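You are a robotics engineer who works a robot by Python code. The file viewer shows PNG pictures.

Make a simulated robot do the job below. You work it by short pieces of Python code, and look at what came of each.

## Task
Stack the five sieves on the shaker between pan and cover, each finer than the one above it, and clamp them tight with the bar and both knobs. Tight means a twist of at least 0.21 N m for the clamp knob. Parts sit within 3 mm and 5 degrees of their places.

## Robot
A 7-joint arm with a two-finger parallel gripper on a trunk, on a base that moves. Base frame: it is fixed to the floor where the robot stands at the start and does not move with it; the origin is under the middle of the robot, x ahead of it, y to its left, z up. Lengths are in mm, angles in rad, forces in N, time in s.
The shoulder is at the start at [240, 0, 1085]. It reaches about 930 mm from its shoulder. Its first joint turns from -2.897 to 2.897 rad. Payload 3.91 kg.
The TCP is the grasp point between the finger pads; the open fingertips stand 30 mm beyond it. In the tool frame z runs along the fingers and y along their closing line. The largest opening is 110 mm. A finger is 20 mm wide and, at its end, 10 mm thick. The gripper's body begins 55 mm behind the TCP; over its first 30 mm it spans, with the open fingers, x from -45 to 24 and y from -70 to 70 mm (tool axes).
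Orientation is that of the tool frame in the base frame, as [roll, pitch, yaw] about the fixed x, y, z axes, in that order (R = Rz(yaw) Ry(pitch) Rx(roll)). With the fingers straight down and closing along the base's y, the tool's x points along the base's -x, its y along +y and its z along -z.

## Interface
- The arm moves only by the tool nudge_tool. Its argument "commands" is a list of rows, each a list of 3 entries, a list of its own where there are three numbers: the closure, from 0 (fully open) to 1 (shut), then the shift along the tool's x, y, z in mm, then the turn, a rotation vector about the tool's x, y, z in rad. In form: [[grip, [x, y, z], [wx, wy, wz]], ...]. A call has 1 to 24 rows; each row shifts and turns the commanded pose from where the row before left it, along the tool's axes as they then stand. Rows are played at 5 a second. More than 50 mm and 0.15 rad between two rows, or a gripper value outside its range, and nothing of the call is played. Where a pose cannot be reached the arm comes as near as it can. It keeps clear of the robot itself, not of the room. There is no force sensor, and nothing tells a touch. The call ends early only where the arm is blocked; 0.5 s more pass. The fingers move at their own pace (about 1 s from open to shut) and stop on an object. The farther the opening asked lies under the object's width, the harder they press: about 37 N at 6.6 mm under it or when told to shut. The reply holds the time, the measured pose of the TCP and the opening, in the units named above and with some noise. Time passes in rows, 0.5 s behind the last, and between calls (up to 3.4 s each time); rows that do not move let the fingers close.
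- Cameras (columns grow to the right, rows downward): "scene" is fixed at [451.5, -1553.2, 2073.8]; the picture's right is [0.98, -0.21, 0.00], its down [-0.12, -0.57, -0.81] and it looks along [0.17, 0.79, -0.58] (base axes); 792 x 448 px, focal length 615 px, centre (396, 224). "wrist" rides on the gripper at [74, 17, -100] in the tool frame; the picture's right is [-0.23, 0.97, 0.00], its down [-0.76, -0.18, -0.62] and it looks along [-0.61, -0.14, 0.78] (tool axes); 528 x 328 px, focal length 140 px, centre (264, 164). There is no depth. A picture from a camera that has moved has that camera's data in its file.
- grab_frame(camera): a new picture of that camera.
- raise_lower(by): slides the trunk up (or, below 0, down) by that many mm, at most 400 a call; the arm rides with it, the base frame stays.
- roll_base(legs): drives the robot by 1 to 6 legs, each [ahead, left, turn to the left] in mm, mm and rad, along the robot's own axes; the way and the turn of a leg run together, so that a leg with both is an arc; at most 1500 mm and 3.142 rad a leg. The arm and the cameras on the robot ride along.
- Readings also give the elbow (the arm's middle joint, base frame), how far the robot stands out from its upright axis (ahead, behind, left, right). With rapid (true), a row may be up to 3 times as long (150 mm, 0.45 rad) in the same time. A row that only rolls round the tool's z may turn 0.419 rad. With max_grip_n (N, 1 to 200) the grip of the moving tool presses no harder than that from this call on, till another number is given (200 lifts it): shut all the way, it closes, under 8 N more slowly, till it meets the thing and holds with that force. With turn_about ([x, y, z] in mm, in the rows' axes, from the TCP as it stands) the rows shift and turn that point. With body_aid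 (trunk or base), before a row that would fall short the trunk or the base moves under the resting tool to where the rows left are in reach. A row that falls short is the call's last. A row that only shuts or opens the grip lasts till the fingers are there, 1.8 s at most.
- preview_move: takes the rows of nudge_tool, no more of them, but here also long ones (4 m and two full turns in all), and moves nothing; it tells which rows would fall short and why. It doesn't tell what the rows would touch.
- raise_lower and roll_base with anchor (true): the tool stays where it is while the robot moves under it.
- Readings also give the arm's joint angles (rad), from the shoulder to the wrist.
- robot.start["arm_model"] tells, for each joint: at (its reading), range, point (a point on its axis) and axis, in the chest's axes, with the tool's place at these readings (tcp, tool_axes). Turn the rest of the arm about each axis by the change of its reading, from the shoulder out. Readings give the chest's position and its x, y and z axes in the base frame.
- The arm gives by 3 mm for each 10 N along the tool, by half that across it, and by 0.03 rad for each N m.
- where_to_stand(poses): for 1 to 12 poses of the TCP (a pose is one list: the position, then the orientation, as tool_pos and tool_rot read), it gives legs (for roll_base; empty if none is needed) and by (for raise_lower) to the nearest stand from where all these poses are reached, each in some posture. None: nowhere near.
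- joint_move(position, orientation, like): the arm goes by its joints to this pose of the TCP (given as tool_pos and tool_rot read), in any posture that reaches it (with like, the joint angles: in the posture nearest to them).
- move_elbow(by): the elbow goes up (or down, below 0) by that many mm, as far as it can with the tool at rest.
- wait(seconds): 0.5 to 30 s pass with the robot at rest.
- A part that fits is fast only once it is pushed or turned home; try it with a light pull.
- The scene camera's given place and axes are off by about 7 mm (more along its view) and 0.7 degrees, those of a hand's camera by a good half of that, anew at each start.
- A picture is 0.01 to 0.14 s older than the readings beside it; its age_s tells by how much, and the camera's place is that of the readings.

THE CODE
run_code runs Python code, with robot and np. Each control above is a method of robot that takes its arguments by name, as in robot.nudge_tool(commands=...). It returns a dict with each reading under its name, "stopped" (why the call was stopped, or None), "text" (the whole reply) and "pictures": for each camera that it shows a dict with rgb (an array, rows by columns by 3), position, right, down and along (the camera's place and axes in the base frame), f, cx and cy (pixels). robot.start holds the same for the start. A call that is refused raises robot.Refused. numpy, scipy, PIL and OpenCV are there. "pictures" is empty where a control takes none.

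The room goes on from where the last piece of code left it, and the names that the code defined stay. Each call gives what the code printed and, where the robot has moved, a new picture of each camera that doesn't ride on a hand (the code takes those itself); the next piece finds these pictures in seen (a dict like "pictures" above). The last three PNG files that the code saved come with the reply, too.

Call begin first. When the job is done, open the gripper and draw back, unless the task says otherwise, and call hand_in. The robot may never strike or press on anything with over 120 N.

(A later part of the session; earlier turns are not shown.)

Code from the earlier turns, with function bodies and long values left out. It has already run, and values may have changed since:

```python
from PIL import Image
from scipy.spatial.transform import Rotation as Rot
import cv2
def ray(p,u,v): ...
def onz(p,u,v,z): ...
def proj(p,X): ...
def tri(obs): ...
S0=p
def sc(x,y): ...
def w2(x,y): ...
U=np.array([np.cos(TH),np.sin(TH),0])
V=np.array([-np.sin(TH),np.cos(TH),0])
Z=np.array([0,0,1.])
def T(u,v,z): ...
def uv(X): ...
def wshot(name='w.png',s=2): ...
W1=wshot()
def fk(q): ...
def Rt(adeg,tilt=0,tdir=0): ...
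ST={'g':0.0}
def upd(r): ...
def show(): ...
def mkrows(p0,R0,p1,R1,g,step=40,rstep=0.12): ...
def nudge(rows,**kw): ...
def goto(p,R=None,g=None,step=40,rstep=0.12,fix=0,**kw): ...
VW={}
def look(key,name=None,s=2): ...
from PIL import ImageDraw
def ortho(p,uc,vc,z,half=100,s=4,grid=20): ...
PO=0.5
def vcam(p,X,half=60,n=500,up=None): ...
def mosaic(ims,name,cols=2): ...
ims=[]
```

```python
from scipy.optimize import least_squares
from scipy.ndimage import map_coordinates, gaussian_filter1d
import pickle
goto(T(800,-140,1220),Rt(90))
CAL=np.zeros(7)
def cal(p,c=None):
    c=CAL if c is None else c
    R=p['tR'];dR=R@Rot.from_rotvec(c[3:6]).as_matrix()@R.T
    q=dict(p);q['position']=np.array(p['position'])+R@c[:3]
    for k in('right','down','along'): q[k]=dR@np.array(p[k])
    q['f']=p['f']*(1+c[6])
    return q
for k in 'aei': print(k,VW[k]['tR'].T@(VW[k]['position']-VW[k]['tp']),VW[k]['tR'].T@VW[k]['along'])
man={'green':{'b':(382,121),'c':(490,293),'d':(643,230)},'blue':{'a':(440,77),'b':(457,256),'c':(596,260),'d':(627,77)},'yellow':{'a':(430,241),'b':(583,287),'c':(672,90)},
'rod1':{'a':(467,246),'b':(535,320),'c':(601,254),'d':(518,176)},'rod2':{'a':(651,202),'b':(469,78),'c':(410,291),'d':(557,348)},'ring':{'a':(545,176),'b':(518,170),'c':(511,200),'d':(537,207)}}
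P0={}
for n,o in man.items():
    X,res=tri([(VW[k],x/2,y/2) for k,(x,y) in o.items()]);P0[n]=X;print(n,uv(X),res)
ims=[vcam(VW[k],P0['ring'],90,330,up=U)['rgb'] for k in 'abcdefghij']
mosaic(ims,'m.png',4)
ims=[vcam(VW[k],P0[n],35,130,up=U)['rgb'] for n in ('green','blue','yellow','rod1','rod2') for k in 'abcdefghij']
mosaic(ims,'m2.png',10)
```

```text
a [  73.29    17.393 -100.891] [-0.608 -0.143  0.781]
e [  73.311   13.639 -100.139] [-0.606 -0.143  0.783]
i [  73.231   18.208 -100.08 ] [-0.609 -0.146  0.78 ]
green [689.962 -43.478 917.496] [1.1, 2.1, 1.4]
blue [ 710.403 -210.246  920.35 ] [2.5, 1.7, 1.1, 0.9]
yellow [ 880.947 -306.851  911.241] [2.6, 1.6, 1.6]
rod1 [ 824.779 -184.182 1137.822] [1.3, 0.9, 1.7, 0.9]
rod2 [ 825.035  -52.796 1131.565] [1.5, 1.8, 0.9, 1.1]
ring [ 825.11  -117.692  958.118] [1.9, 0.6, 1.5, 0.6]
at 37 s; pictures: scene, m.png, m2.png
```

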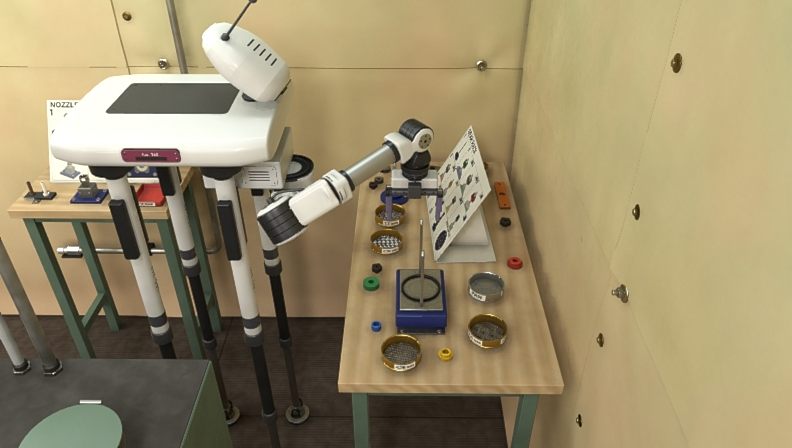

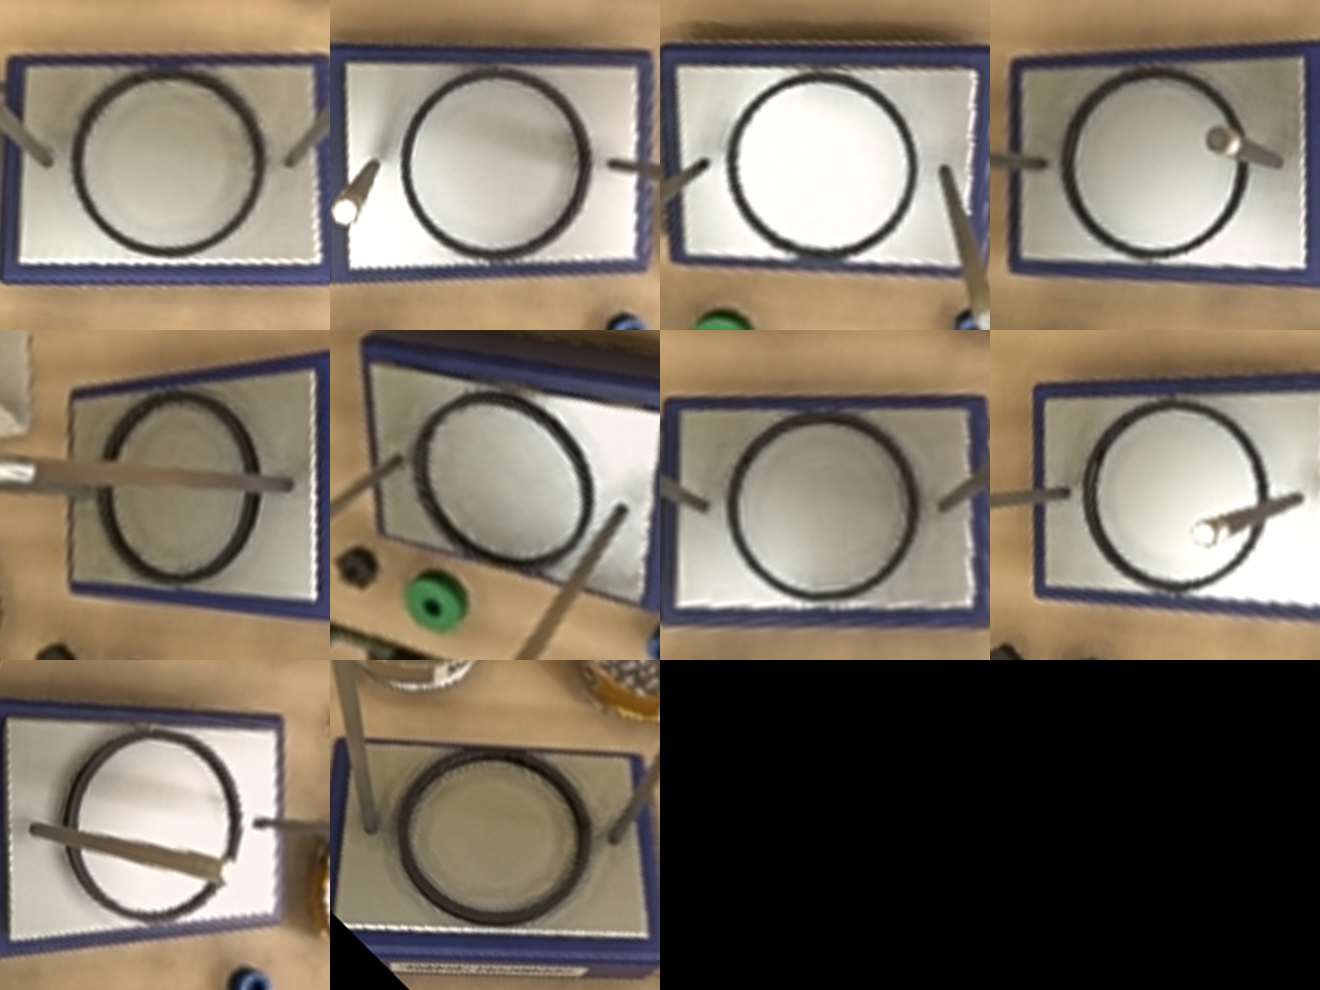

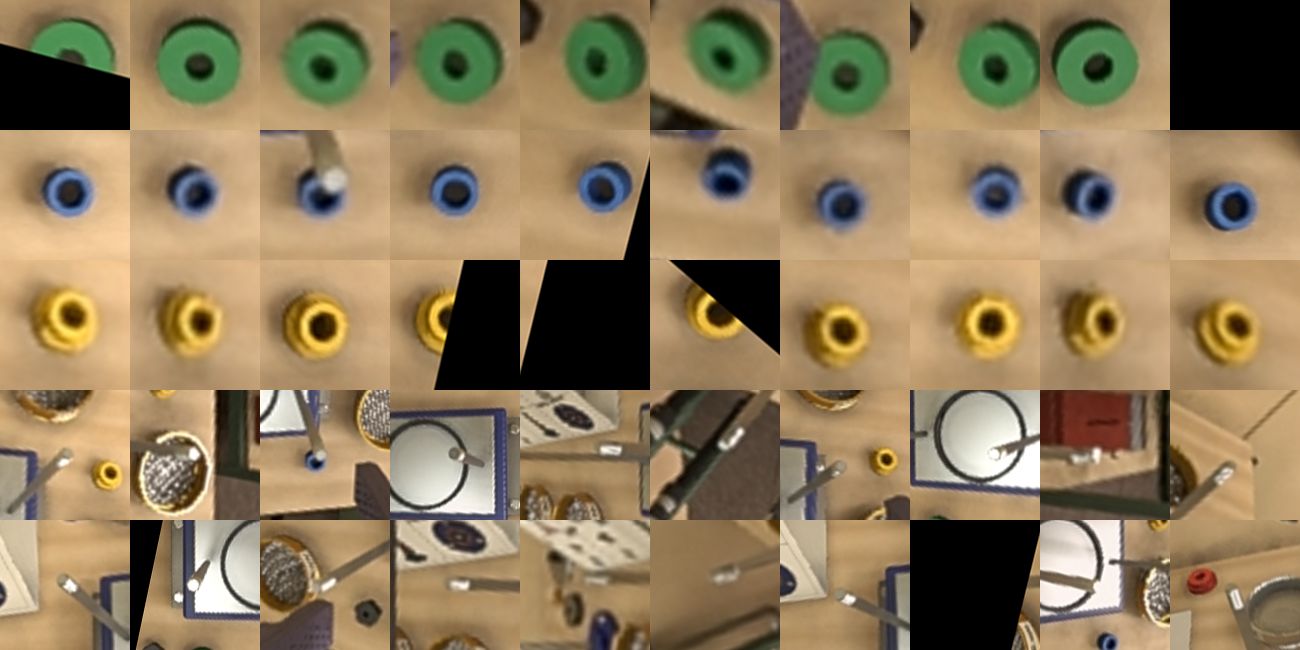

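```python
for k in 'abcdefghij': print(k,VW[k]['tR'].T@(VW[k]['position']-VW[k]['tp']),VW[k]['tR'].T@VW[k]['along'],VW[k]['tR'].T@VW[k]['right'],VW[k]['age_s'])
for i in range(4):
    upd(robot.wait(seconds=0.5));p=look('t');print(ST['r']['time'],ST['p'],p['position'],p['tR'].T@(p['position']-p['tp']),p['along'],ST['r']['chest position'],ST['r']['robot x, y, heading'])
goto(T(800,-100,1200),Rt(120))
for i in range(6):
    p=look('t');print(ST['r']['time'],ST['p'],p['position'],p['tR'].T@(p['position']-p['tp']),p['along'],ST['r']['chest position'],ST['r']['robot x, y, heading']);upd(robot.wait(seconds=0.5))
```

```text
a [  73.29    17.393 -100.891] [-0.608 -0.143  0.781] [-0.227  0.974  0.001] 0.045
b [  73.32    19.286 -101.03 ] [-0.603 -0.144  0.784] [-0.23   0.973  0.002] 0.032
c [  72.236   15.385 -101.14 ] [-0.609 -0.144  0.78 ] [-0.228  0.974  0.001] 0.018
d [ 72.565  17.201 -99.456] [-0.608 -0.139  0.781] [-0.224  0.975 -0.001] 0.039
e [  73.311   13.639 -100.139] [-0.606 -0.143  0.783] [-0.227  0.974  0.002] 0.025
f [  73.48    17.452 -100.494] [-0.607 -0.143  0.782] [-0.227  0.974  0.001] 0.048
g [ 73.912  16.396 -99.346] [-0.608 -0.141  0.781] [-0.226  0.974  0.   ] 0.035
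h [ 73.589  17.469 -97.449] [-0.609 -0.143  0.78 ] [-0.23   0.973 -0.002] 0.039
i [  73.231   18.208 -100.08 ] [-0.609 -0.146  0.78 ] [-0.228  0.974  0.004] 0.045
j [  74.368   18.93  -101.344] [-0.606 -0.139  0.784] [-0.227  0.974 -0.003] 0.034
37.9 [ 751.7 -307.6 1221.3] [ 784.6 -239.7 1320.8] [ 73.199  17.533 -99.637] [-0.269 -0.562 -0.782] [362.7, -78.1, 1156.9] [220.4, -46.2, -0.211]
38.4 [ 751.7 -307.6 1221.2] [ 784.6 -239.7 1320.8] [ 73.199  17.533 -99.737] [-0.269 -0.562 -0.782] [362.7, -78.1, 1156.9] [220.4, -46.2, -0.211]
38.9 [ 751.7 -307.6 1221.2] [ 784.6 -239.7 1320.8] [ 73.199  17.533 -99.737] [-0.269 -0.562 -0.782] [362.7, -78.1, 1156.9] [220.4, -46.2, -0.211]
39.4 [ 751.7 -307.6 1221.2] [ 784.6 -239.7 1320.8] [ 73.199  17.533 -99.737] [-0.269 -0.562 -0.782] [362.7, -78.1, 1156.9] [220.4, -46.2, -0.211]
40.9 [ 759.  -270.6 1199.7] [ 753.8 -193.3 1299.8] [ 75.508  18.252 -99.938] [ 0.046 -0.621 -0.783] [362.5, -78.1, 1157.1] [220.4, -46.1, -0.211]
41.4 [ 759.  -271.1 1199.8] [ 753.9 -193.8 1299.9] [ 75.515  17.978 -99.978] [ 0.044 -0.621 -0.783] [362.7, -78.1, 1157.1] [220.4, -46.2, -0.211]
41.9 [ 759.  -271.1 1199.8] [ 753.9 -193.7 1299.9] [ 75.61   18.008 -99.978] [ 0.044 -0.621 -0.783] [362.7, -78.1, 1157.1] [220.4, -46.2, -0.211]
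42.4 [ 759.  -271.1 1199.8] [ 753.9 -193.7 1299.9] [ 75.61   18.008 -99.978] [ 0.044 -0.621 -0.783] [362.7, -78.1, 1157.1] [220.4, -46.2, -0.211]
42.9 [ 759.  -271.1 1199.8] [ 753.9 -193.7 1299.9] [ 75.61   18.008 -99.978] [ 0.044 -0.621 -0.783] [362.7, -78.1, 1157.1] [220.4, -46.2, -0.211]
43.4 [ 759.  -271.1 1199.8] [ 753.9 -193.7 1299.9] [ 75.61   18.008 -99.978] [ 0.044 -0.621 -0.783] [362.7, -78.1, 1157.1] [220.4, -46.2, -0.211]
at 44 s; pictures: scene
```

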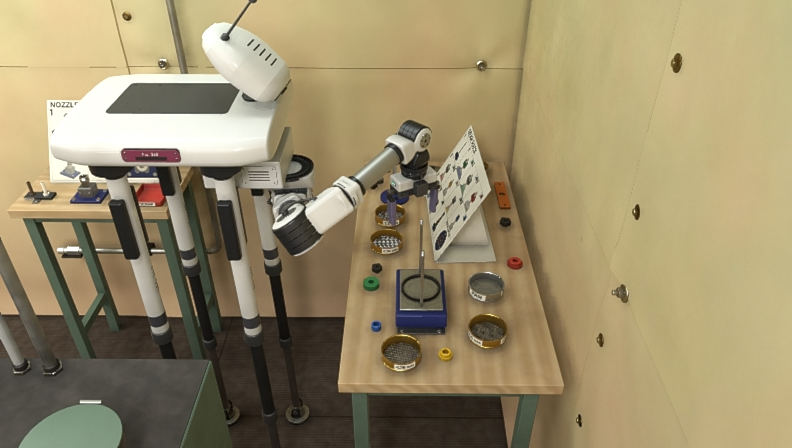

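```python
def samp(img,m):
    if img.ndim==2: return map_coordinates(img,[m[...,1]-PO,m[...,0]-PO],order=3,mode='nearest',prefilter=True)
    return np.stack([samp(img[...,c],m) for c in range(3)],-1)
def inimg(m,b=2): return (m[...,0]>b)&(m[...,0]<528-b)&(m[...,1]>b)&(m[...,1]<328-b)
def ringpts(p,C,r,w=8,n=72):
    g=p['rgb'].astype(float).mean(2);out=[]
    rr=np.linspace(r-w,r+w,65);aa=np.linspace(0,2*np.pi,n,endpoint=False)
    X=C+np.cos(aa)[:,None,None]*rr[None,:,None]*U+np.sin(aa)[:,None,None]*rr[None,:,None]*V
    m=proj(p,X);I=samp(g,m)
    for i in range(n):
        if not inimg(m[i]).all(): continue
        s=I[i];j=np.argmin(s[10:-10])+10
        if j in(10,54):continue
        a=j
        bl=s[:j].max();br=s[j:].max()
        if min(bl,br)-s[j]<45: continue
        tl=(bl+s[j])/2;tr=(br+s[j])/2
        a=j
        while s[a]<tl:a-=1
        b=j
        while s[b]<tr:b+=1
        xa=a+(s[a]-tl)/(s[a]-s[a+1]);xb=b-(s[b]-tr)/(s[b]-s[b-1])
        x=(xa+xb)/2
        out.append([np.interp(x,np.arange(65),m[i,:,0]),np.interp(x,np.arange(65),m[i,:,1])])
    return np.array(out)
def blob(p,X,kind,half=40):
    q=vcam(p,X,half,200,up=U);im=q['rgb'].astype(float)+1
    s=im.sum(2)
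    f={'green':(im[...,1]-im[...,0])/(s+60),'blue':(im[...,2]-im[...,0])/(s+60)}[kind]
    bg=np.median(f);hi=np.percentile(f,97);mk=(f>(bg+hi)/2).astype(np.uint8)
    n,lab,st,ce=cv2.connectedComponentsWithStats(mk)
    j=1+np.argmax(st[1:,4]);pts=np.argwhere(lab==j)[:,::-1].astype(np.int32)
    M=cv2.moments(cv2.convexHull(pts));o,d=ray(q,M['m10']/M['m00']+.5,M['m01']/M['m00']+.5)
    return proj(p,o+d*100)
keys='abcdefghij'
OB={'green':{k:blob(VW[k],P0['green'],'green') for k in 'bcdefhi'},'blue':{k:blob(VW[k],P0['blue'],'blue',28) for k in 'abdeghij'}}
RP={}
for k in keys:
    C=P0['ring'].copy();C[2]=952
    for it in range(3):
        pts=ringpts(VW[k],C,50)
        Xs=np.array([onz(VW[k],*m,952) for m in pts])
        f=least_squares(lambda x:np.linalg.norm(Xs[:,:2]-x[:2],axis=1)-x[2],[C[0],C[1],50],loss='soft_l1',f_scale=.3)
        C[:2]=f.x[:2]
    RP[k]=pts[np.abs(f.fun)<1.2];print(k,len(pts),len(RP[k]),uv(C),f.x[2],f.fun.std())
def resid(x,VWs,usef):
    c=np.r_[x[:6],x[6] if usef else 0];out=[x[6:7]*0.01]
    for k in keys:
        p=cal(VWs[k],c)
        m=RP[k];d=p['along']+np.outer((m[:,0]-p['cx'])/p['f'],p['right'])+np.outer((m[:,1]-p['cy'])/p['f'],p['down'])
        X=p['position']+d*((x[9]-p['position'][2])/d[:,2])[:,None]
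        out.append((np.linalg.norm(X[:,:2]-x[7:9],axis=1)-x[10])*0.4)
        for n,i in(('green',11),('blue',14)):
            if k in OB[n]:
                o,dd=ray(p,*OB[n][k]);out.append(np.cross(dd,x[i:i+3]-o))
    return np.concatenate(out)
x0=np.r_[np.zeros(7),P0['ring'],50,P0['green'],P0['blue']]
pm=np.mean([VW[k]['tR'].T@(VW[k]['position']-VW[k]['tp']) for k in keys],0)
Am=np.mean([VW[k]['tR'].T@np.stack([VW[k]['right'],VW[k]['down'],VW[k]['along']],1) for k in keys],0);print(pm,Am)
VT={k:dict(VW[k],position=VW[k]['tp']+VW[k]['tR']@pm,right=VW[k]['tR']@Am[:,0],down=VW[k]['tR']@Am[:,1],along=VW[k]['tR']@Am[:,2]) for k in keys}
for nm,vs in(('cam',VW),('tool',VT)):
  for usef in(0,1):
    f=least_squares(resid,x0,args=(vs,usef),loss='soft_l1',f_scale=.5,x_scale='jac')
    print(nm,usef,'rms',f.fun.std().round(3),f.x[:3],np.degrees(f.x[3:6]),f.x[6].round(4),uv(f.x[7:10]),f.x[10].round(2),uv(f.x[11:14]),uv(f.x[14:17]))
```

```text
a 68 68 [ 828.51  -119.458  952.   ] 50.522759229841455 0.242288705035782
b 69 69 [ 824.575 -119.959  952.   ] 50.376827613795555 0.1347325601862837
c 67 67 [ 821.536 -114.771  952.   ] 50.44388209504021 0.1858651830652835
d 66 65 [ 826.333 -114.305  952.   ] 50.406078730662486 0.3083440785941397
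e 61 61 [ 829.113 -118.917  952.   ] 50.369483528452534 0.26632426969532347
f 70 70 [ 828.157 -118.045  952.   ] 50.44462396670678 0.30703031168501227
g 67 67 [ 819.762 -116.318  952.   ] 50.05285495777317 0.20565198107115928
h 67 67 [ 824.178 -125.746  952.   ] 49.92755106473568 0.1666788548855302
i 64 63 [ 824.097 -116.493  952.   ] 50.674435605155566 0.3740222362370051
j 70 68 [ 824.337 -117.861  952.   ] 50.37106249768294 0.5199220242179741
[  73.33    17.136 -100.137] [[-0.227 -0.761 -0.607]
 [ 0.974 -0.177 -0.142]
 [ 0.001 -0.624  0.782]]
cam 0 rms 0.379 [ 6.607 -0.262 -8.381] [-0.346  0.107 -0.289] 0.0 [ 825.097 -115.71   939.066] 53.31 [677.929 -37.344 886.669] [ 700.34  -217.817  887.391]
cam 1 rms 0.378 [ 5.746 -0.68  -5.802] [-0.33  -0.086 -0.328] -0.0113 [ 825.085 -115.709  939.091] 53.35 [677.941 -37.452 887.215] [ 700.159 -217.855  887.609]
tool 0 rms 0.377 [ 6.688  2.802 -2.108] [ 0.201 -0.155 -0.604] -0.0 [ 824.796 -117.291  941.51 ] 52.25 [680.252 -40.931 890.119] [ 703.084 -217.944  892.907]
tool 1 rms 0.377 [ 7.083  2.979 -2.898] [ 0.202 -0.108 -0.595] 0.0038 [ 824.798 -117.302  941.522] 52.22 [680.528 -41.073 890.354] [ 703.084 -217.933  892.643]
at 44 s; pictures: none, as the robot has not moved
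```

```python
def fkw(r):
    t,R,pts,ax=fk(r['joint angles']);C=np.array(r['chest axes']).T
    return np.array(r['chest position'])+C@t,C@R,np.array(r['chest position'])+pts@C.T
def log():
    p=look('t');t,R,_=fkw(ST['r'])
    print(ST['p'],'fk',t.round(1),'cam',(p['position']-R@pm).round(1),'ch',ST['r']['chest position'],ST['r']['chest axes'][0],np.array(ST['r']['tool_rot']),Rot.from_matrix(R).as_euler('xyz'))
for d in (0,0,0.5,-0.5,2,-2,5,-5,20,-20,20,-20,50,-50):
    nudge([[0,[d,0,0],[0,0,0]]]);print(d,end=' ');log()
```

```text
0 [ 759.  -271.1 1199.8] fk [ 760.9 -270.  1200.7] cam [ 759.2 -268.6 1199.6] ch [362.7, -78.1, 1157.1] [0.9774, -0.2115, 0.0] [-3.14  -0.002  1.873] [-3.139 -0.003  1.875]
0 [ 759.  -271.1 1199.8] fk [ 761.  -269.7 1200.7] cam [ 759.3 -268.6 1199.6] ch [362.7, -78.1, 1157.1] [0.9774, -0.2115, 0.0] [-3.14  -0.002  1.873] [-3.139 -0.003  1.876]
0.5 [ 759.2 -270.1 1199.8] fk [ 761.4 -269.4 1200.7] cam [ 759.4 -267.6 1199.5] ch [362.7, -78.1, 1157.1] [0.9774, -0.2115, 0.0] [-3.14  -0.004  1.873] [-3.141 -0.003  1.873]
-0.5 [ 759.  -270.9 1199.8] fk [ 761.  -269.7 1200.7] cam [ 759.4 -268.5 1199.6] ch [362.7, -78.1, 1157.1] [0.9774, -0.2115, 0.0] [-3.14  -0.002  1.873] [-3.139 -0.003  1.876]
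2 [ 758.6 -267.9 1199.9] fk [ 760.5 -267.7 1201.2] cam [ 759.8 -267.  1199.8] ch [362.7, -78.0, 1157.1] [0.9774, -0.2115, 0.0] [-3.14  -0.002  1.873] [-3.141 -0.004  1.873]
-2 [ 757.6 -270.  1199.9] fk [ 761.3 -269.8 1201.3] cam [ 759.  -268.5 1198.9] ch [362.7, -78.1, 1157.1] [0.9774, -0.2115, 0.0] [-3.14  -0.002  1.873] [ 3.141 -0.     1.874]
5 [ 758.  -264.2 1199.4] fk [ 759.4 -264.9 1200.9] cam [ 757.3 -263.3 1200.2] ch [362.6, -78.0, 1157.1] [0.9774, -0.2115, 0.0] [-3.14  -0.002  1.875] [-3.139 -0.002  1.874]
-5 [ 758.5 -270.4 1199.6] fk [ 760.9 -270.2 1201. ] cam [ 760.  -268.6 1199.9] ch [362.7, -78.2, 1157.1] [0.9774, -0.2115, 0.0] [ 3.141 -0.004  1.873] [-3.141 -0.001  1.874]
20 [ 752.2 -250.3 1200.1] fk [ 755.1 -250.5 1201.6] cam [ 753.5 -248.6 1200.2] ch [362.6, -78.0, 1157.1] [0.9774, -0.2115, 0.0] [-3.14   0.     1.873] [-3.14  -0.001  1.874]
-20 [ 759.7 -269.4 1198.7] fk [ 762.3 -269.9 1200.5] cam [ 759.5 -268.5 1199.3] ch [362.7, -78.1, 1157.1] [0.9774, -0.2115, 0.0] [-3.14  -0.004  1.873] [-3.141 -0.006  1.875]
20 [ 753.4 -250.7 1200.1] fk [ 753.  -249.7 1200.8] cam [ 753.7 -249.1 1200.6] ch [360.5, -77.4, 1154.5] [0.9774, -0.2115, 0.0001] [-3.14   0.     1.873] [-3.14   0.     1.875]
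-20 [ 759.2 -268.7 1199. ] fk [ 758.7 -268.7 1200.1] cam [ 758.9 -268.9 1201.7] ch [360.6, -77.4, 1154.5] [0.9774, -0.2115, 0.0] [-3.141 -0.006  1.874] [-3.139 -0.004  1.873]
50 [ 743.1 -220.4 1200.4] fk [ 742.6 -221.4 1199.8] cam [ 743.4 -220.4 1200.5] ch [360.9, -77.5, 1154.9] [0.9774, -0.2115, 0.0003] [-3.14   0.002  1.875] [-3.14   0.001  1.877]
-50 [ 757.9 -268.3 1199.4] fk [ 757.5 -269.3 1200.2] cam [ 758.5 -268.5 1200. ] ch [360.1, -78.5, 1157.3] [0.9774, -0.2114, 0.0003] [-3.141 -0.003  1.874] [-3.141 -0.003  1.875]
at 52 s; pictures: scene
```

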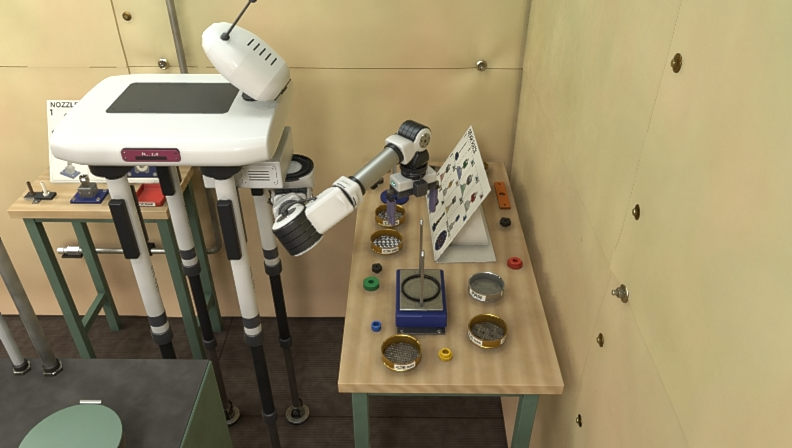

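```python
CH={'n':0,'p':np.zeros(3),'R':np.zeros((3,3)),'last':None}
def chest_reset(): CH.update(n=0,p=np.zeros(3),R=np.zeros((3,3)),last=None)
def orthon(M):
    u,s,vt=np.linalg.svd(M);return u@vt
def upd(r):
    if 'tool_pos' in r:
        ST['r']=r;ST['q']=np.array(r['joint angles']);ST['w']=r['gripper_width']
        cp=np.array(r['chest position'])
        if CH['n'] and np.linalg.norm(cp-CH['p']/CH['n'])>7: chest_reset()
        if CH['last'] is None or np.linalg.norm(cp-CH['last'])>0.6:
            CH['n']+=1;CH['p']=CH['p']+cp;CH['R']=CH['R']+np.array(r['chest axes']).T;CH['last']=cp
        C=orthon(CH['R']);t,R,pts,_=fk(ST['q'])
        ST['fp']=CH['p']/CH['n']+C@t;ST['fR']=C@R;ST['pts']=CH['p']/CH['n']+pts@C.T
        ST['mp']=np.array(r['tool_pos']);ST['mR']=Rot.from_euler('xyz',r['tool_rot']).as_matrix()
        ST['p']=(ST['mp']+ST['fp'])/2;ST['R']=orthon(ST['mR']+ST['fR'])
    return r
for c in ([360.6,-79.4,1155.0],[362.7,-78.1,1157.1],[360.5,-77.4,1154.5]):
    CH['n']+=1;CH['p']=CH['p']+np.array(c);CH['R']=CH['R']+np.array(ST['r']['chest axes']).T
upd(ST['r'])
CM={'p':ST['p'].copy(),'R':ST['R'].copy(),'n':1}
def sync(): CM.update(p=ST['p'].copy(),R=ST['R'].copy(),n=1)
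def err():
    return uv(ST['p']-CM['p']).round(1),np.degrees(uv(Rot.from_matrix(ST['R']@CM['R'].T).as_rotvec())).round(2)
def nudge(rows,learn=True,**kw):
    for i in range(0,len(rows),24):
        r=upd(robot.nudge_tool(commands=rows[i:i+24],**kw))
        if r['stopped']: print('STOPPED',r['stopped']);sync();return False
        for g,d,w in rows[i:i+24]:
            CM['p']=CM['p']+CM['R']@np.array(d);CM['R']=CM['R']@Rot.from_rotvec(w).as_matrix()
    if learn:
        e=ST['p']-CM['p'];er=Rot.from_matrix(ST['R']@CM['R'].T).as_rotvec()
        if np.linalg.norm(e)>5: print('large error',err())
        else:
            CM['n']+=1;k=max(1/CM['n'],0.15)
            CM['p']=CM['p']+k*e;CM['R']=Rot.from_rotvec(k*er).as_matrix()@CM['R']
    return True
def goto(p=None,R=None,g=None,step=40,rstep=0.12,learn=True,hold=1,**kw):
    if g is None: g=ST['g']
    ST['g']=g
    if R is None: R=CM['R']
    if p is None: p=CM['p']
    rows=mkrows(CM['p'],CM['R'],np.array(p,float),R,g,step,rstep)+[[float(g),[0,0,0],[0,0,0]]]*hold
    return nudge(rows,learn=learn,**kw)
def grip(g,n=1,**kw):
    ST['g']=g
    return nudge([[float(g),[0,0,0],[0,0,0]]]*n,learn=False,**kw)
def gw(w): return 1-w/110
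def look(key,name=None,s=2):
    p=wshot(name,s);p['tp']=ST['p'].copy();p['tR']=ST['R'].copy();p['w']=ST['w'];p['cp']=CM['p'].copy();p['cR']=CM['R'].copy()
    VW[key]=p;return p
goto(T(830,-140,1200),Rt(180));print(err())
ims=[]
for w in (110,70,30,0):
    grip(gw(w),3);p=look('f%d'%w);print(ST['w'])
    ims.append(Image.fromarray(p['rgb']).crop((170,110,400,220)).resize((1150,550),Image.BICUBIC))
mosaic(ims[:2],'m.png',1);mosaic(ims[2:],'m2.png',1)
grip(0,3)
```

```text
(array([ 0.9, -0.3, -0.3]), array([ 0.08, -0.03,  0.19]))
110.0
70.2
30.1
0.0
at 61 s; pictures: scene, m.png, m2.png
```

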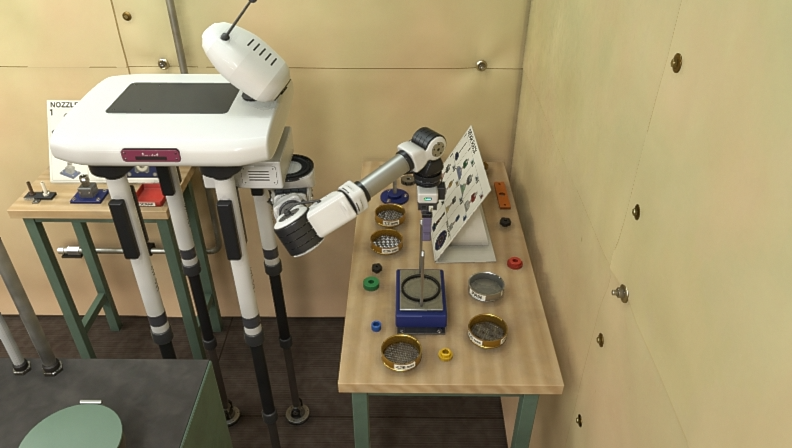

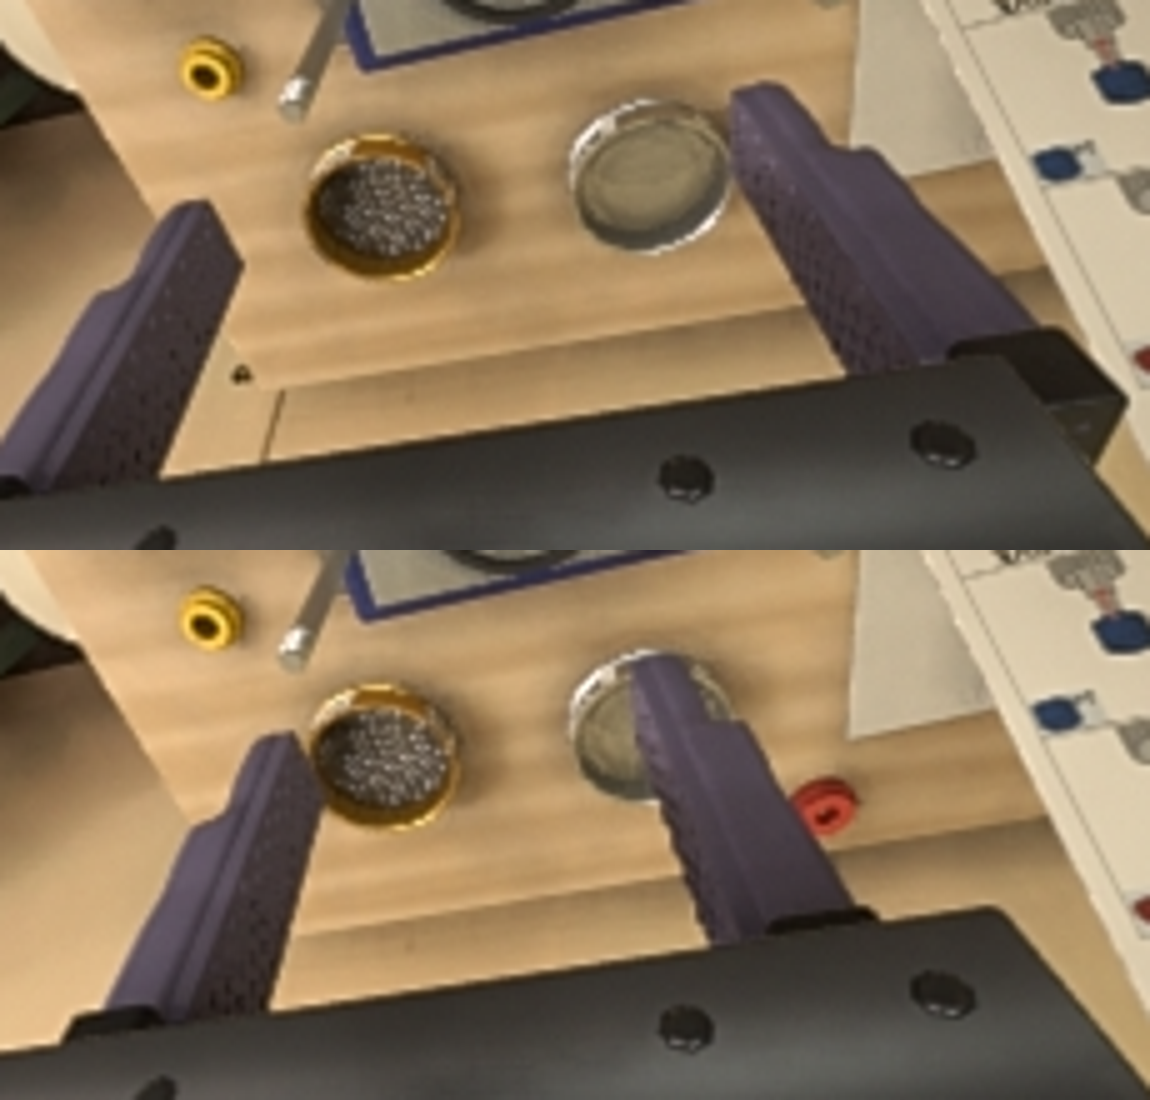

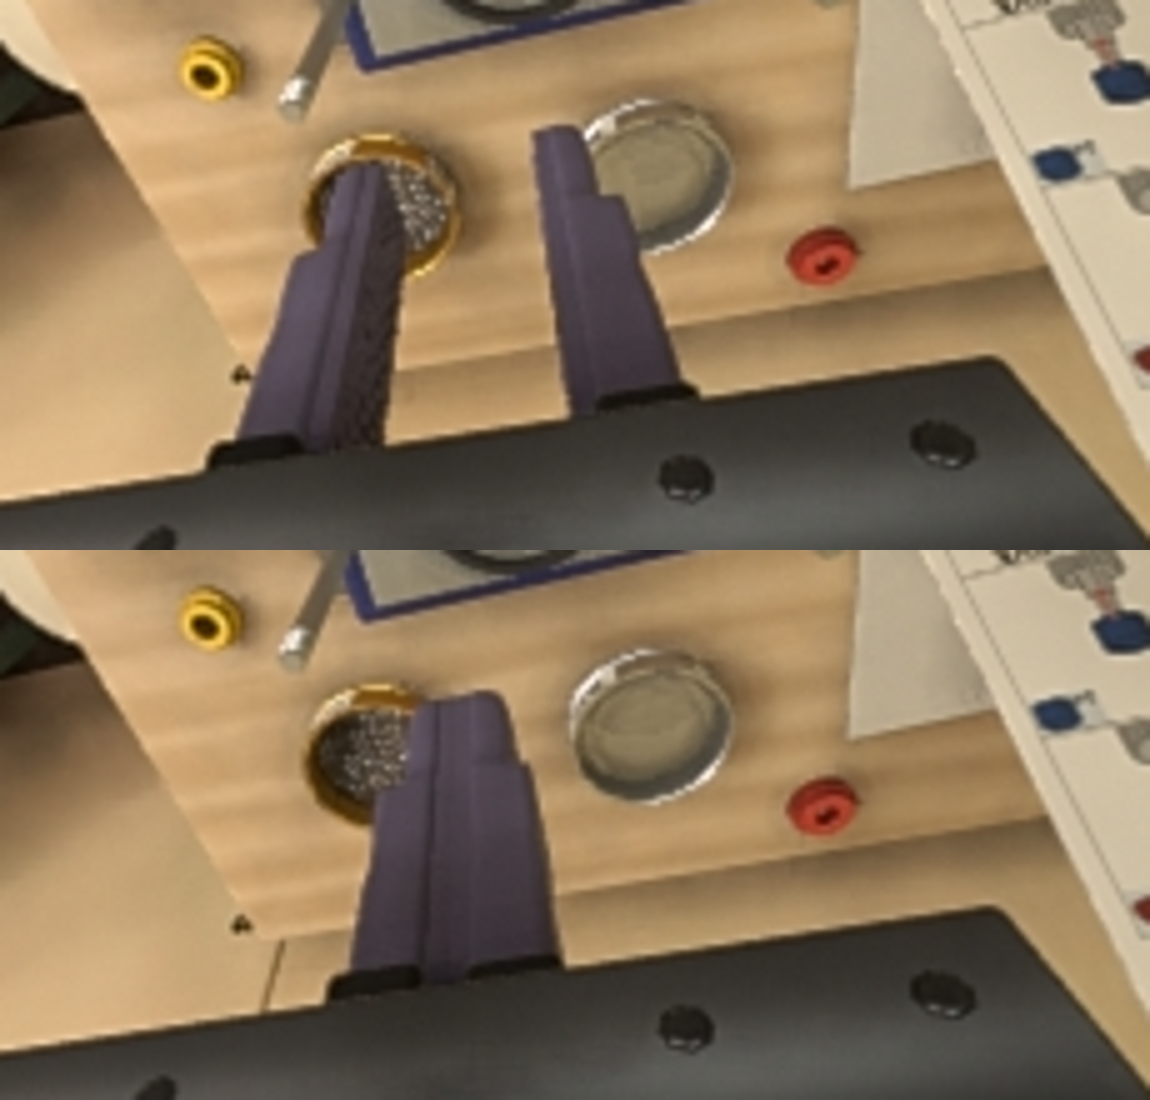

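```python
ks=list('abcdefghij')+['f110']
pm=np.array([73.6,17.2,-100.0]);Am=orthon(Am)
def fuse(p):
    Rc=orthon(np.stack([p['right'],p['down'],p['along']],1))@Am.T
    if 'cR' in p:
        R=orthon(2*p['tR']+Rc+p['cR']*0.5);t=(2*p['tp']+(p['position']-R@pm)+0.5*p['cp'])/3.5
    else:
        R=orthon(p['tR']+Rc);t=(p['tp']+p['position']-R@pm)/2
    p['ft']=t;p['fR']=R
def camat(t,R,c=None,rgb=None):
    c=CAL if c is None else c
    A=R@Rot.from_rotvec(c[3:6]).as_matrix()@Am
    return {'position':t+R@(pm+c[:3]),'right':A[:,0],'down':A[:,1],'along':A[:,2],'f':140.1*(1+c[6]),'cx':264,'cy':164,'rgb':rgb}
def cal(p,c=None):
    if 'ft' not in p: fuse(p)
    return camat(p['ft'],p['fR'],c,p['rgb'])
FP=[((10,-55,30),(208,199)),((-10,-55,30),(244,264)),((10,55,30),(730,92)),((10,-35.1,30),(295,180)),((10,35.1,30),(631,111)),((10,-15.05,30),(381,162)),((10,15.05,30),(531,132)),((10,0,30),(447,146))]
FX=np.array([a for a,b in FP],float);Fm=np.array([b for a,b in FP])/5+[170,110]
def resid2(x,wf):
    c=np.r_[x[:6],0]
    return np.r_[resid(x,VW,0),wf*(proj(camat(np.zeros(3),np.eye(3),c),FX)-Fm).ravel()]
for wf in (0,3):
    f=least_squares(resid2,x0,args=(wf,),loss='soft_l1',f_scale=.5,x_scale='jac')
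    print(wf,'rms',f.fun.std().round(3),f.x[:3],np.degrees(f.x[3:6]),uv(f.x[7:10]),f.x[10].round(2),uv(f.x[11:14]),uv(f.x[14:17]))
    print((proj(camat(np.zeros(3),np.eye(3),np.r_[f.x[:6],0]),FX)-Fm).T)
CAL=np.r_[f.x[:6],0]
```

```text
0 rms 0.219 [ 6.581  1.515 -4.309] [-0.036 -0.07  -0.415] [ 825.051 -116.565  940.448] 52.61 [679.611 -39.44  888.677] [ 702.027 -217.643  890.154]
[[ 2.252  2.279 -2.09   1.508 -1.933  1.694 -0.991  1.964]
 [-1.557 -0.87  -0.424 -1.13  -0.246 -1.052 -0.585 -0.581]]
3 rms 0.355 [3.873 1.078 1.511] [-0.028  0.096 -0.513] [ 825.26  -117.188  941.698] 51.58 [682.143 -41.634 890.178] [ 704.848 -216.528  892.581]
[[-0.004  0.427 -0.019 -0.08  -0.771  0.825 -0.683  1.668]
 [-0.524  0.643 -0.02  -0.192  0.294 -0.216  0.08   0.173]]
at 61 s; pictures: none, as the robot has not moved
```

```python
def pv(P,R):
    rows=mkrows(CM['p'],CM['R'],np.array(P,float),R,ST['g'],200,0.5)
    return robot.preview_move(commands=rows)['text']
def go(P,R=None,**kw):
    R=CM['R'] if R is None else R
    t=pv(P,R)
    if 'every row' not in t: print('PREVIEW',t);return False
    return goto(P,R,**kw)
ims=[]
go(T(680,-20,1200),Rt(180));show()
for key,P,R in [('k',T(690,-20,965),Rt(180)),('l',T(680,-30,965),Rt(90)),('m',T(660,-30,965),Rt(0)),('n',T(680,-20,965),Rt(-90)),('o',T(680,-90,975),Rt(-90,25,90)),('p',T(680,-30,985),Rt(-90,20,-90))]:
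    if go(P,R): show();print(err());ims.append(look(key)['rgb'])
mosaic(ims,'m.png')
```

```text
uvz [ 680.3  -20.5 1200.5] a 179.8 zdir [-0.001 -0.006 -1.   ] w 109.8 q [ 1.52  1.93 -0.76  2.4  -0.72  1.78 -2.  ] elb [ 512. -325. 1308.] stop None t 62.4
PREVIEW would fall short: row 1, 2 (row 1: joint 4 at its end (1 is at the shoulder); short by 35.0 mm and 0.0 rad; the last pose is in reach with the trunk moved by -150.0 mm; with body_aid the robot looks for a place from which the rows are in reach)
PREVIEW would fall short: row 2, 3, 4 (row 2: joint 4 at its end (1 is at the shoulder); short by 40.0 mm and 0.244 rad; the last pose is in reach with the trunk moved by -200.0 mm; with body_aid the robot looks for a place from which the rows are in reach)
PREVIEW would fall short: row 3, 4, 5, 6, 7 (row 3: joint 4 at its end (1 is at the shoulder); short by 31.0 mm and 0.401 rad; the last pose is in reach with the trunk moved by -200.0 mm; with body_aid the robot looks for a place from which the rows are in reach)
PREVIEW would fall short: row 2, 3, 4 (row 2: joint 4 at its end (1 is at the shoulder); short by 41.0 mm and 0.279 rad; the last pose is in reach with the trunk moved by -200.0 mm; with body_aid the robot looks for a place from which the rows are in reach)
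PREVIEW would fall short: row 2, 3, 4 (row 2: joint 4 at its end (1 is at the shoulder); short by 45.0 mm and 0.297 rad; another posture of the arm reaches the last pose; with body_aid the robot looks for a place from which the rows are in reach)
PREVIEW would fall short: row 2, 3, 4 (row 2: joint 4 at its end (1 is at the shoulder); short by 16.0 mm and 0.122 rad; the last pose is in reach with the trunk moved by -150.0 mm; with body_aid the robot looks for a place from which the rows are in reach)
Traceback (most recent call last):
  File "code16", line 14, in <module>
    mosaic(ims,'m.png')
    ~~~~~~^^^^^^^^^^^^^
  File "code8", line 34, in mosaic
    w=max(i.width for i in ims);h=max(i.height for i in ims);rows=(len(ims)+cols-1)//cols
ValueError: max() iterable argument is empty
at 62 s; pictures: scene
```

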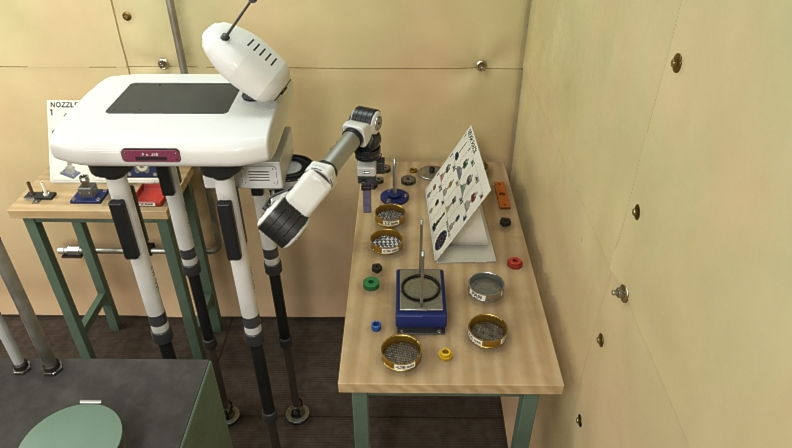

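```python
C={k:cal(VW[k]) for k in 'abcdefghij'}
print('poster top near',[uv(x) if i==0 else x for i,x in enumerate(tri([(C['a'],790/2,379/2),(C['f'],619-528,234),(C['j'],957-528,768-656)]))])
print('poster bottom near',[uv(x) if i==0 else x for i,x in enumerate(tri([(C['a'],677/2,174/2),(C['c'],369/2,187/2),(C['d'],531/2,312/2)]))])
print('spindle top',[uv(x) if i==0 else x for i,x in enumerate(tri([(C['c'],134/2,378/2),(W1,730/2,132/2)]))])
for n,o in man.items():
    X,res=tri([(C[k],x/2,y/2) for k,(x,y) in o.items()]);print(n,uv(X),res)
for n,o in {'pan':{'a':(597,281),'d':(422,266)},'sD':{'a':(496,293),'b':(663,228),'d':(361,120)},'sC':{'a':(384,165),'b':(518,305),'c':(674,197)}}.items():
    X,res=tri([(C[k],x/2,y/2) for k,(x,y) in o.items()]);print(n,uv(X),res)
print(uv(onz(W1,494/2,156/2,905)),uv(onz(W1,590/2,137/2,905)),uv(onz(W1,772/2,195/2,890)),uv(onz(W1,762/2,276/2,905)))
```

```text
poster top near [array([ 997.062,   67.205, 1174.986]), [13.6, 37.4, 24.0]]
poster bottom near [array([871.833,  66.568, 890.392]), [2.6, 2.3, 1.8]]
spindle top [array([ 745.467,  435.432, 1042.471]), [1.0, 1.0]]
green [680.45  -40.101 891.333] [1.5, 1.8, 0.4]
blue [ 703.229 -216.681  892.987] [0.7, 0.7, 0.7, 0.8]
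yellow [ 886.255 -318.903  881.471] [0.5, 1.0, 0.7]
rod1 [ 824.736 -187.43  1125.35 ] [1.4, 1.3, 0.4, 0.5]
rod2 [ 823.626  -48.01  1118.677] [0.8, 1.6, 0.8, 0.7]
ring [ 824.507 -116.94   932.988] [0.4, 0.3, 0.9, 0.9]
pan [1020.575  -56.586  886.971] [1.9, 1.9]
sD [1014.164 -246.307  872.12 ] [3.3, 1.9, 1.8]
sC [ 770.069 -330.138  885.702] [2.4, 2.4, 1.7]
[722.878 155.942 905.   ] [731.845 306.34  905.   ] [890.592 614.072 890.   ] [1049.344  630.204  905.   ]
at 62 s; pictures: none, as the robot has not moved
```

```python
print([uv(x) if i==0 else x for i,x in enumerate(tri([(C['f'],619-528,234),(S0,*sc(643,283))]))])
def segd(a,b,P):
    d=b-a;t=np.clip((P-a)@d/(d@d),0,1);return np.linalg.norm(P-a-t[:,None]*d,axis=1).min()
OBS={'rod1':np.array([T(825,-187,z) for z in np.arange(940,1131,5)]),'rod2':np.array([T(825,-47,z) for z in np.arange(940,1131,5)]),
'poster':np.array([T(872+s*168,v,880+s*255) for s in np.linspace(0,1,21) for v in np.linspace(65,500,30)]),'spindle':np.array([T(745,435,z) for z in np.arange(880,1046,5)])}
def links(q=None):
    P=ST['pts'] if q is None else CH['p']/CH['n']+fk(q)[2]@orthon(CH['R']).T
    sh,el,f0,wr,fl=P[1],P[3],P[4],P[5],P[6]
    d=(fl-wr)/70
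    return {'upper':(sh,el,50),'fore1':(el,f0+(wr-f0)*0.25,48),'tube':(f0,wr,28),'wrist':(wr+(f0-wr)*0.2,wr,48),'hand':(wr,wr+d*105,42)}
def clear(q=None,lim=70):
    out={}
    for ln,(a,b,r) in links(q).items():
        for on,Pn in OBS.items():
            d=segd(a,b,Pn)-r
            if d<lim: out[ln+'-'+on]=int(d)
    return out
ims=[]
go(T(1000,-100,1200),Rt(0));show()
go(T(1000,-80,1060),Rt(0));show();print(clear());look('k','w1.png')
```

```text
[array([1009.697, -103.464, 1236.301]), [4.7, 4.7]]
uvz [1000.5  -98.8 1200.8] a 0.1 zdir [-0.002  0.006 -1.   ] w 109.8 q [ 0.97  2.04 -1.44  1.4  -1.11  1.76  0.5 ] elb [ 680. -242. 1325.] stop None t 68.9
uvz [1001.9  -78.2 1061.1] a 0.1 zdir [-0.001  0.006 -1.   ] w 109.8 q [ 0.98  1.88 -1.59  1.61 -1.25  1.54  0.62] elb [ 694. -263. 1268.] stop None t 70.2
{}
at 70 s; pictures: scene, w1.png
```

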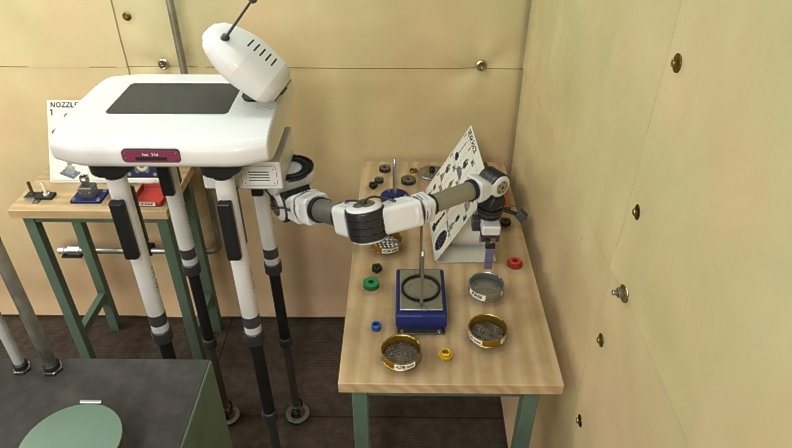

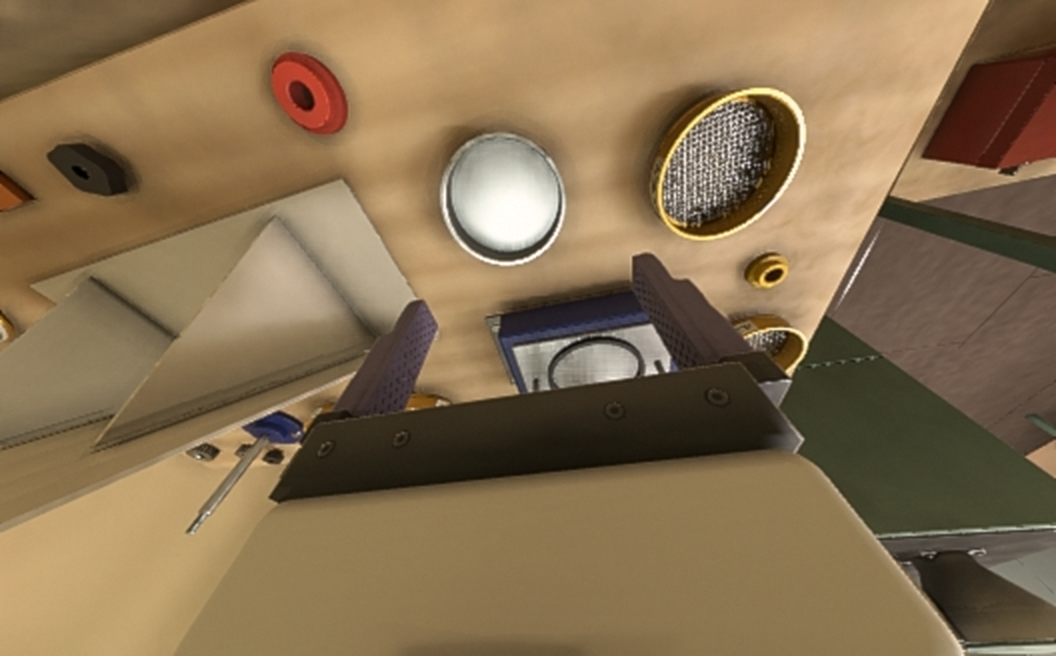

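```python
upd(robot.move_elbow(by=120));show();print(err(),ST['r']['text'][:200])
ims=[]
for key,P,R in [('l',T(1005,-70,990),Rt(0)),('m',T(1020,-80,990),Rt(90)),('n',T(1030,-70,990),Rt(180)),('o',T(1020,-60,990),Rt(-90+360-179))][:3]:
    if go(P,R): show();print(err(),clear());ims.append(look(key)['rgb'])
mosaic([Image.fromarray(i).resize((792,492),Image.LANCZOS) for i in ims],'m.png')
```

```text
uvz [1002.1  -78.6 1060.7] a 0.1 zdir [ 0.     0.004 -1.   ] w 109.8 q [ 0.94  2.13 -1.85  1.61 -1.    1.31  0.52] elb [ 682. -228. 1340.] stop None t 71.4
(array([1.8, 1. , 0.4]), array([ 0.16, -0.03,  0.11])) time: 71.4
tool_pos: [962.2, -291.4, 1059.9]
tool_rot: [-3.137, 0.0, -0.214]
gripper_width: 109.8
joint angles: [0.939, 2.129, -1.848, 1.609, -1.0, 1.314, 0.515]
elbow: [617.2, -369.0, 1339.8]
out of 
uvz [1007.5  -68.8  989.9] a 0.2 zdir [-0.002 -0.003 -1.   ] w 109.8 q [ 0.92  1.92 -1.81  1.63 -1.23  1.33  0.63] elb [ 705. -251. 1272.] stop None t 72.4
(array([ 2.1,  1. , -0.1]), array([-0.16,  0.08,  0.16])) {'fore1-rod1': 66}
uvz [1021.3  -80.   989.8] a 90.2 zdir [ 0.004  0.001 -1.   ] w 109.8 q [ 0.93  1.8  -1.7   1.57 -1.35  1.44 -0.96] elb [ 709. -260. 1234.] stop None t 75.6
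(array([ 1.1,  0. , -0.2]), array([ 0.04, -0.19,  0.18])) {'fore1-rod1': 44, 'tube-rod1': 67}
uvz [1030.4  -70.7  989.7] a 179.9 zdir [ 0.004 -0.001 -1.   ] w 109.8 q [ 0.9   1.72 -1.63  1.54 -1.42  1.51 -2.51] elb [ 719. -256. 1210.] stop None t 79.0
(array([ 0.3, -0.6, -0.3]), array([-0.06, -0.18, -0.04])) {'fore1-rod1': 29, 'tube-rod1': 53}
at 79 s; pictures: scene, m.png
```

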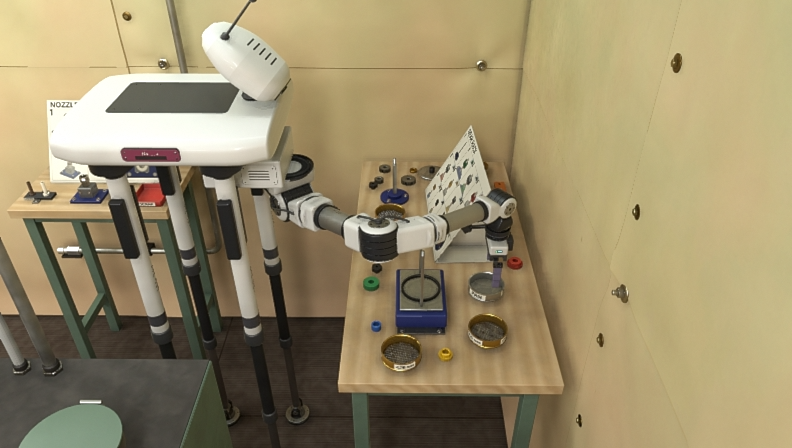

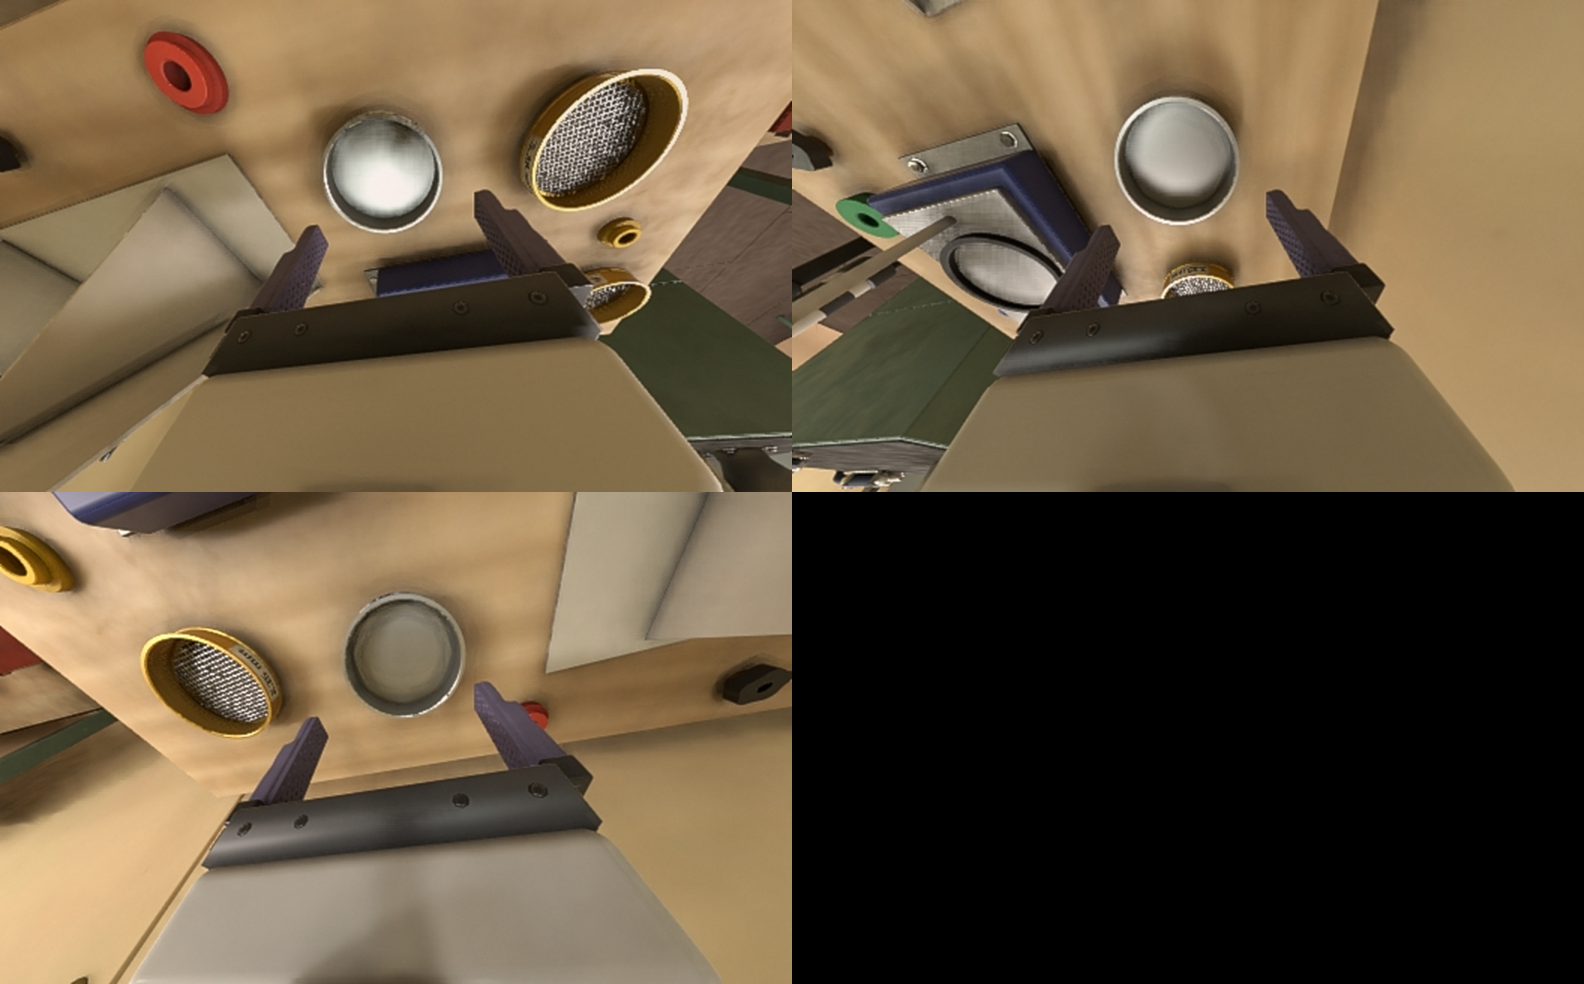

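```python
upd(robot.move_elbow(by=150));show();print(err(),clear())
ims=[vcam(cal(VW[k]),T(1020,-57,895),65,400)['rgb'] for k in 'lmn']+[vcam(cal(VW[k]),T(1014,-246,895),65,400)['rgb'] for k in 'lmn']+[vcam(cal(VW[k]),X,65,400)['rgb'] for k,X in (('l',T(770,-330,895)),('n',T(1125,270,885)),('m',T(825,-117,940)))]
mosaic(ims,'m.png',3)
```

```text
uvz [1030.5  -70.1  991. ] a 180.0 zdir [ 0.004 -0.002 -1.   ] w 109.8 q [ 0.75  2.15 -2.16  1.54 -0.9   1.11 -2.69] elb [ 718. -189. 1335.] stop None t 80.3
(array([ 0.5, -0. ,  1.1]), array([-0.09, -0.19, -0.04])) {}
at 80 s; pictures: scene, m.png
```

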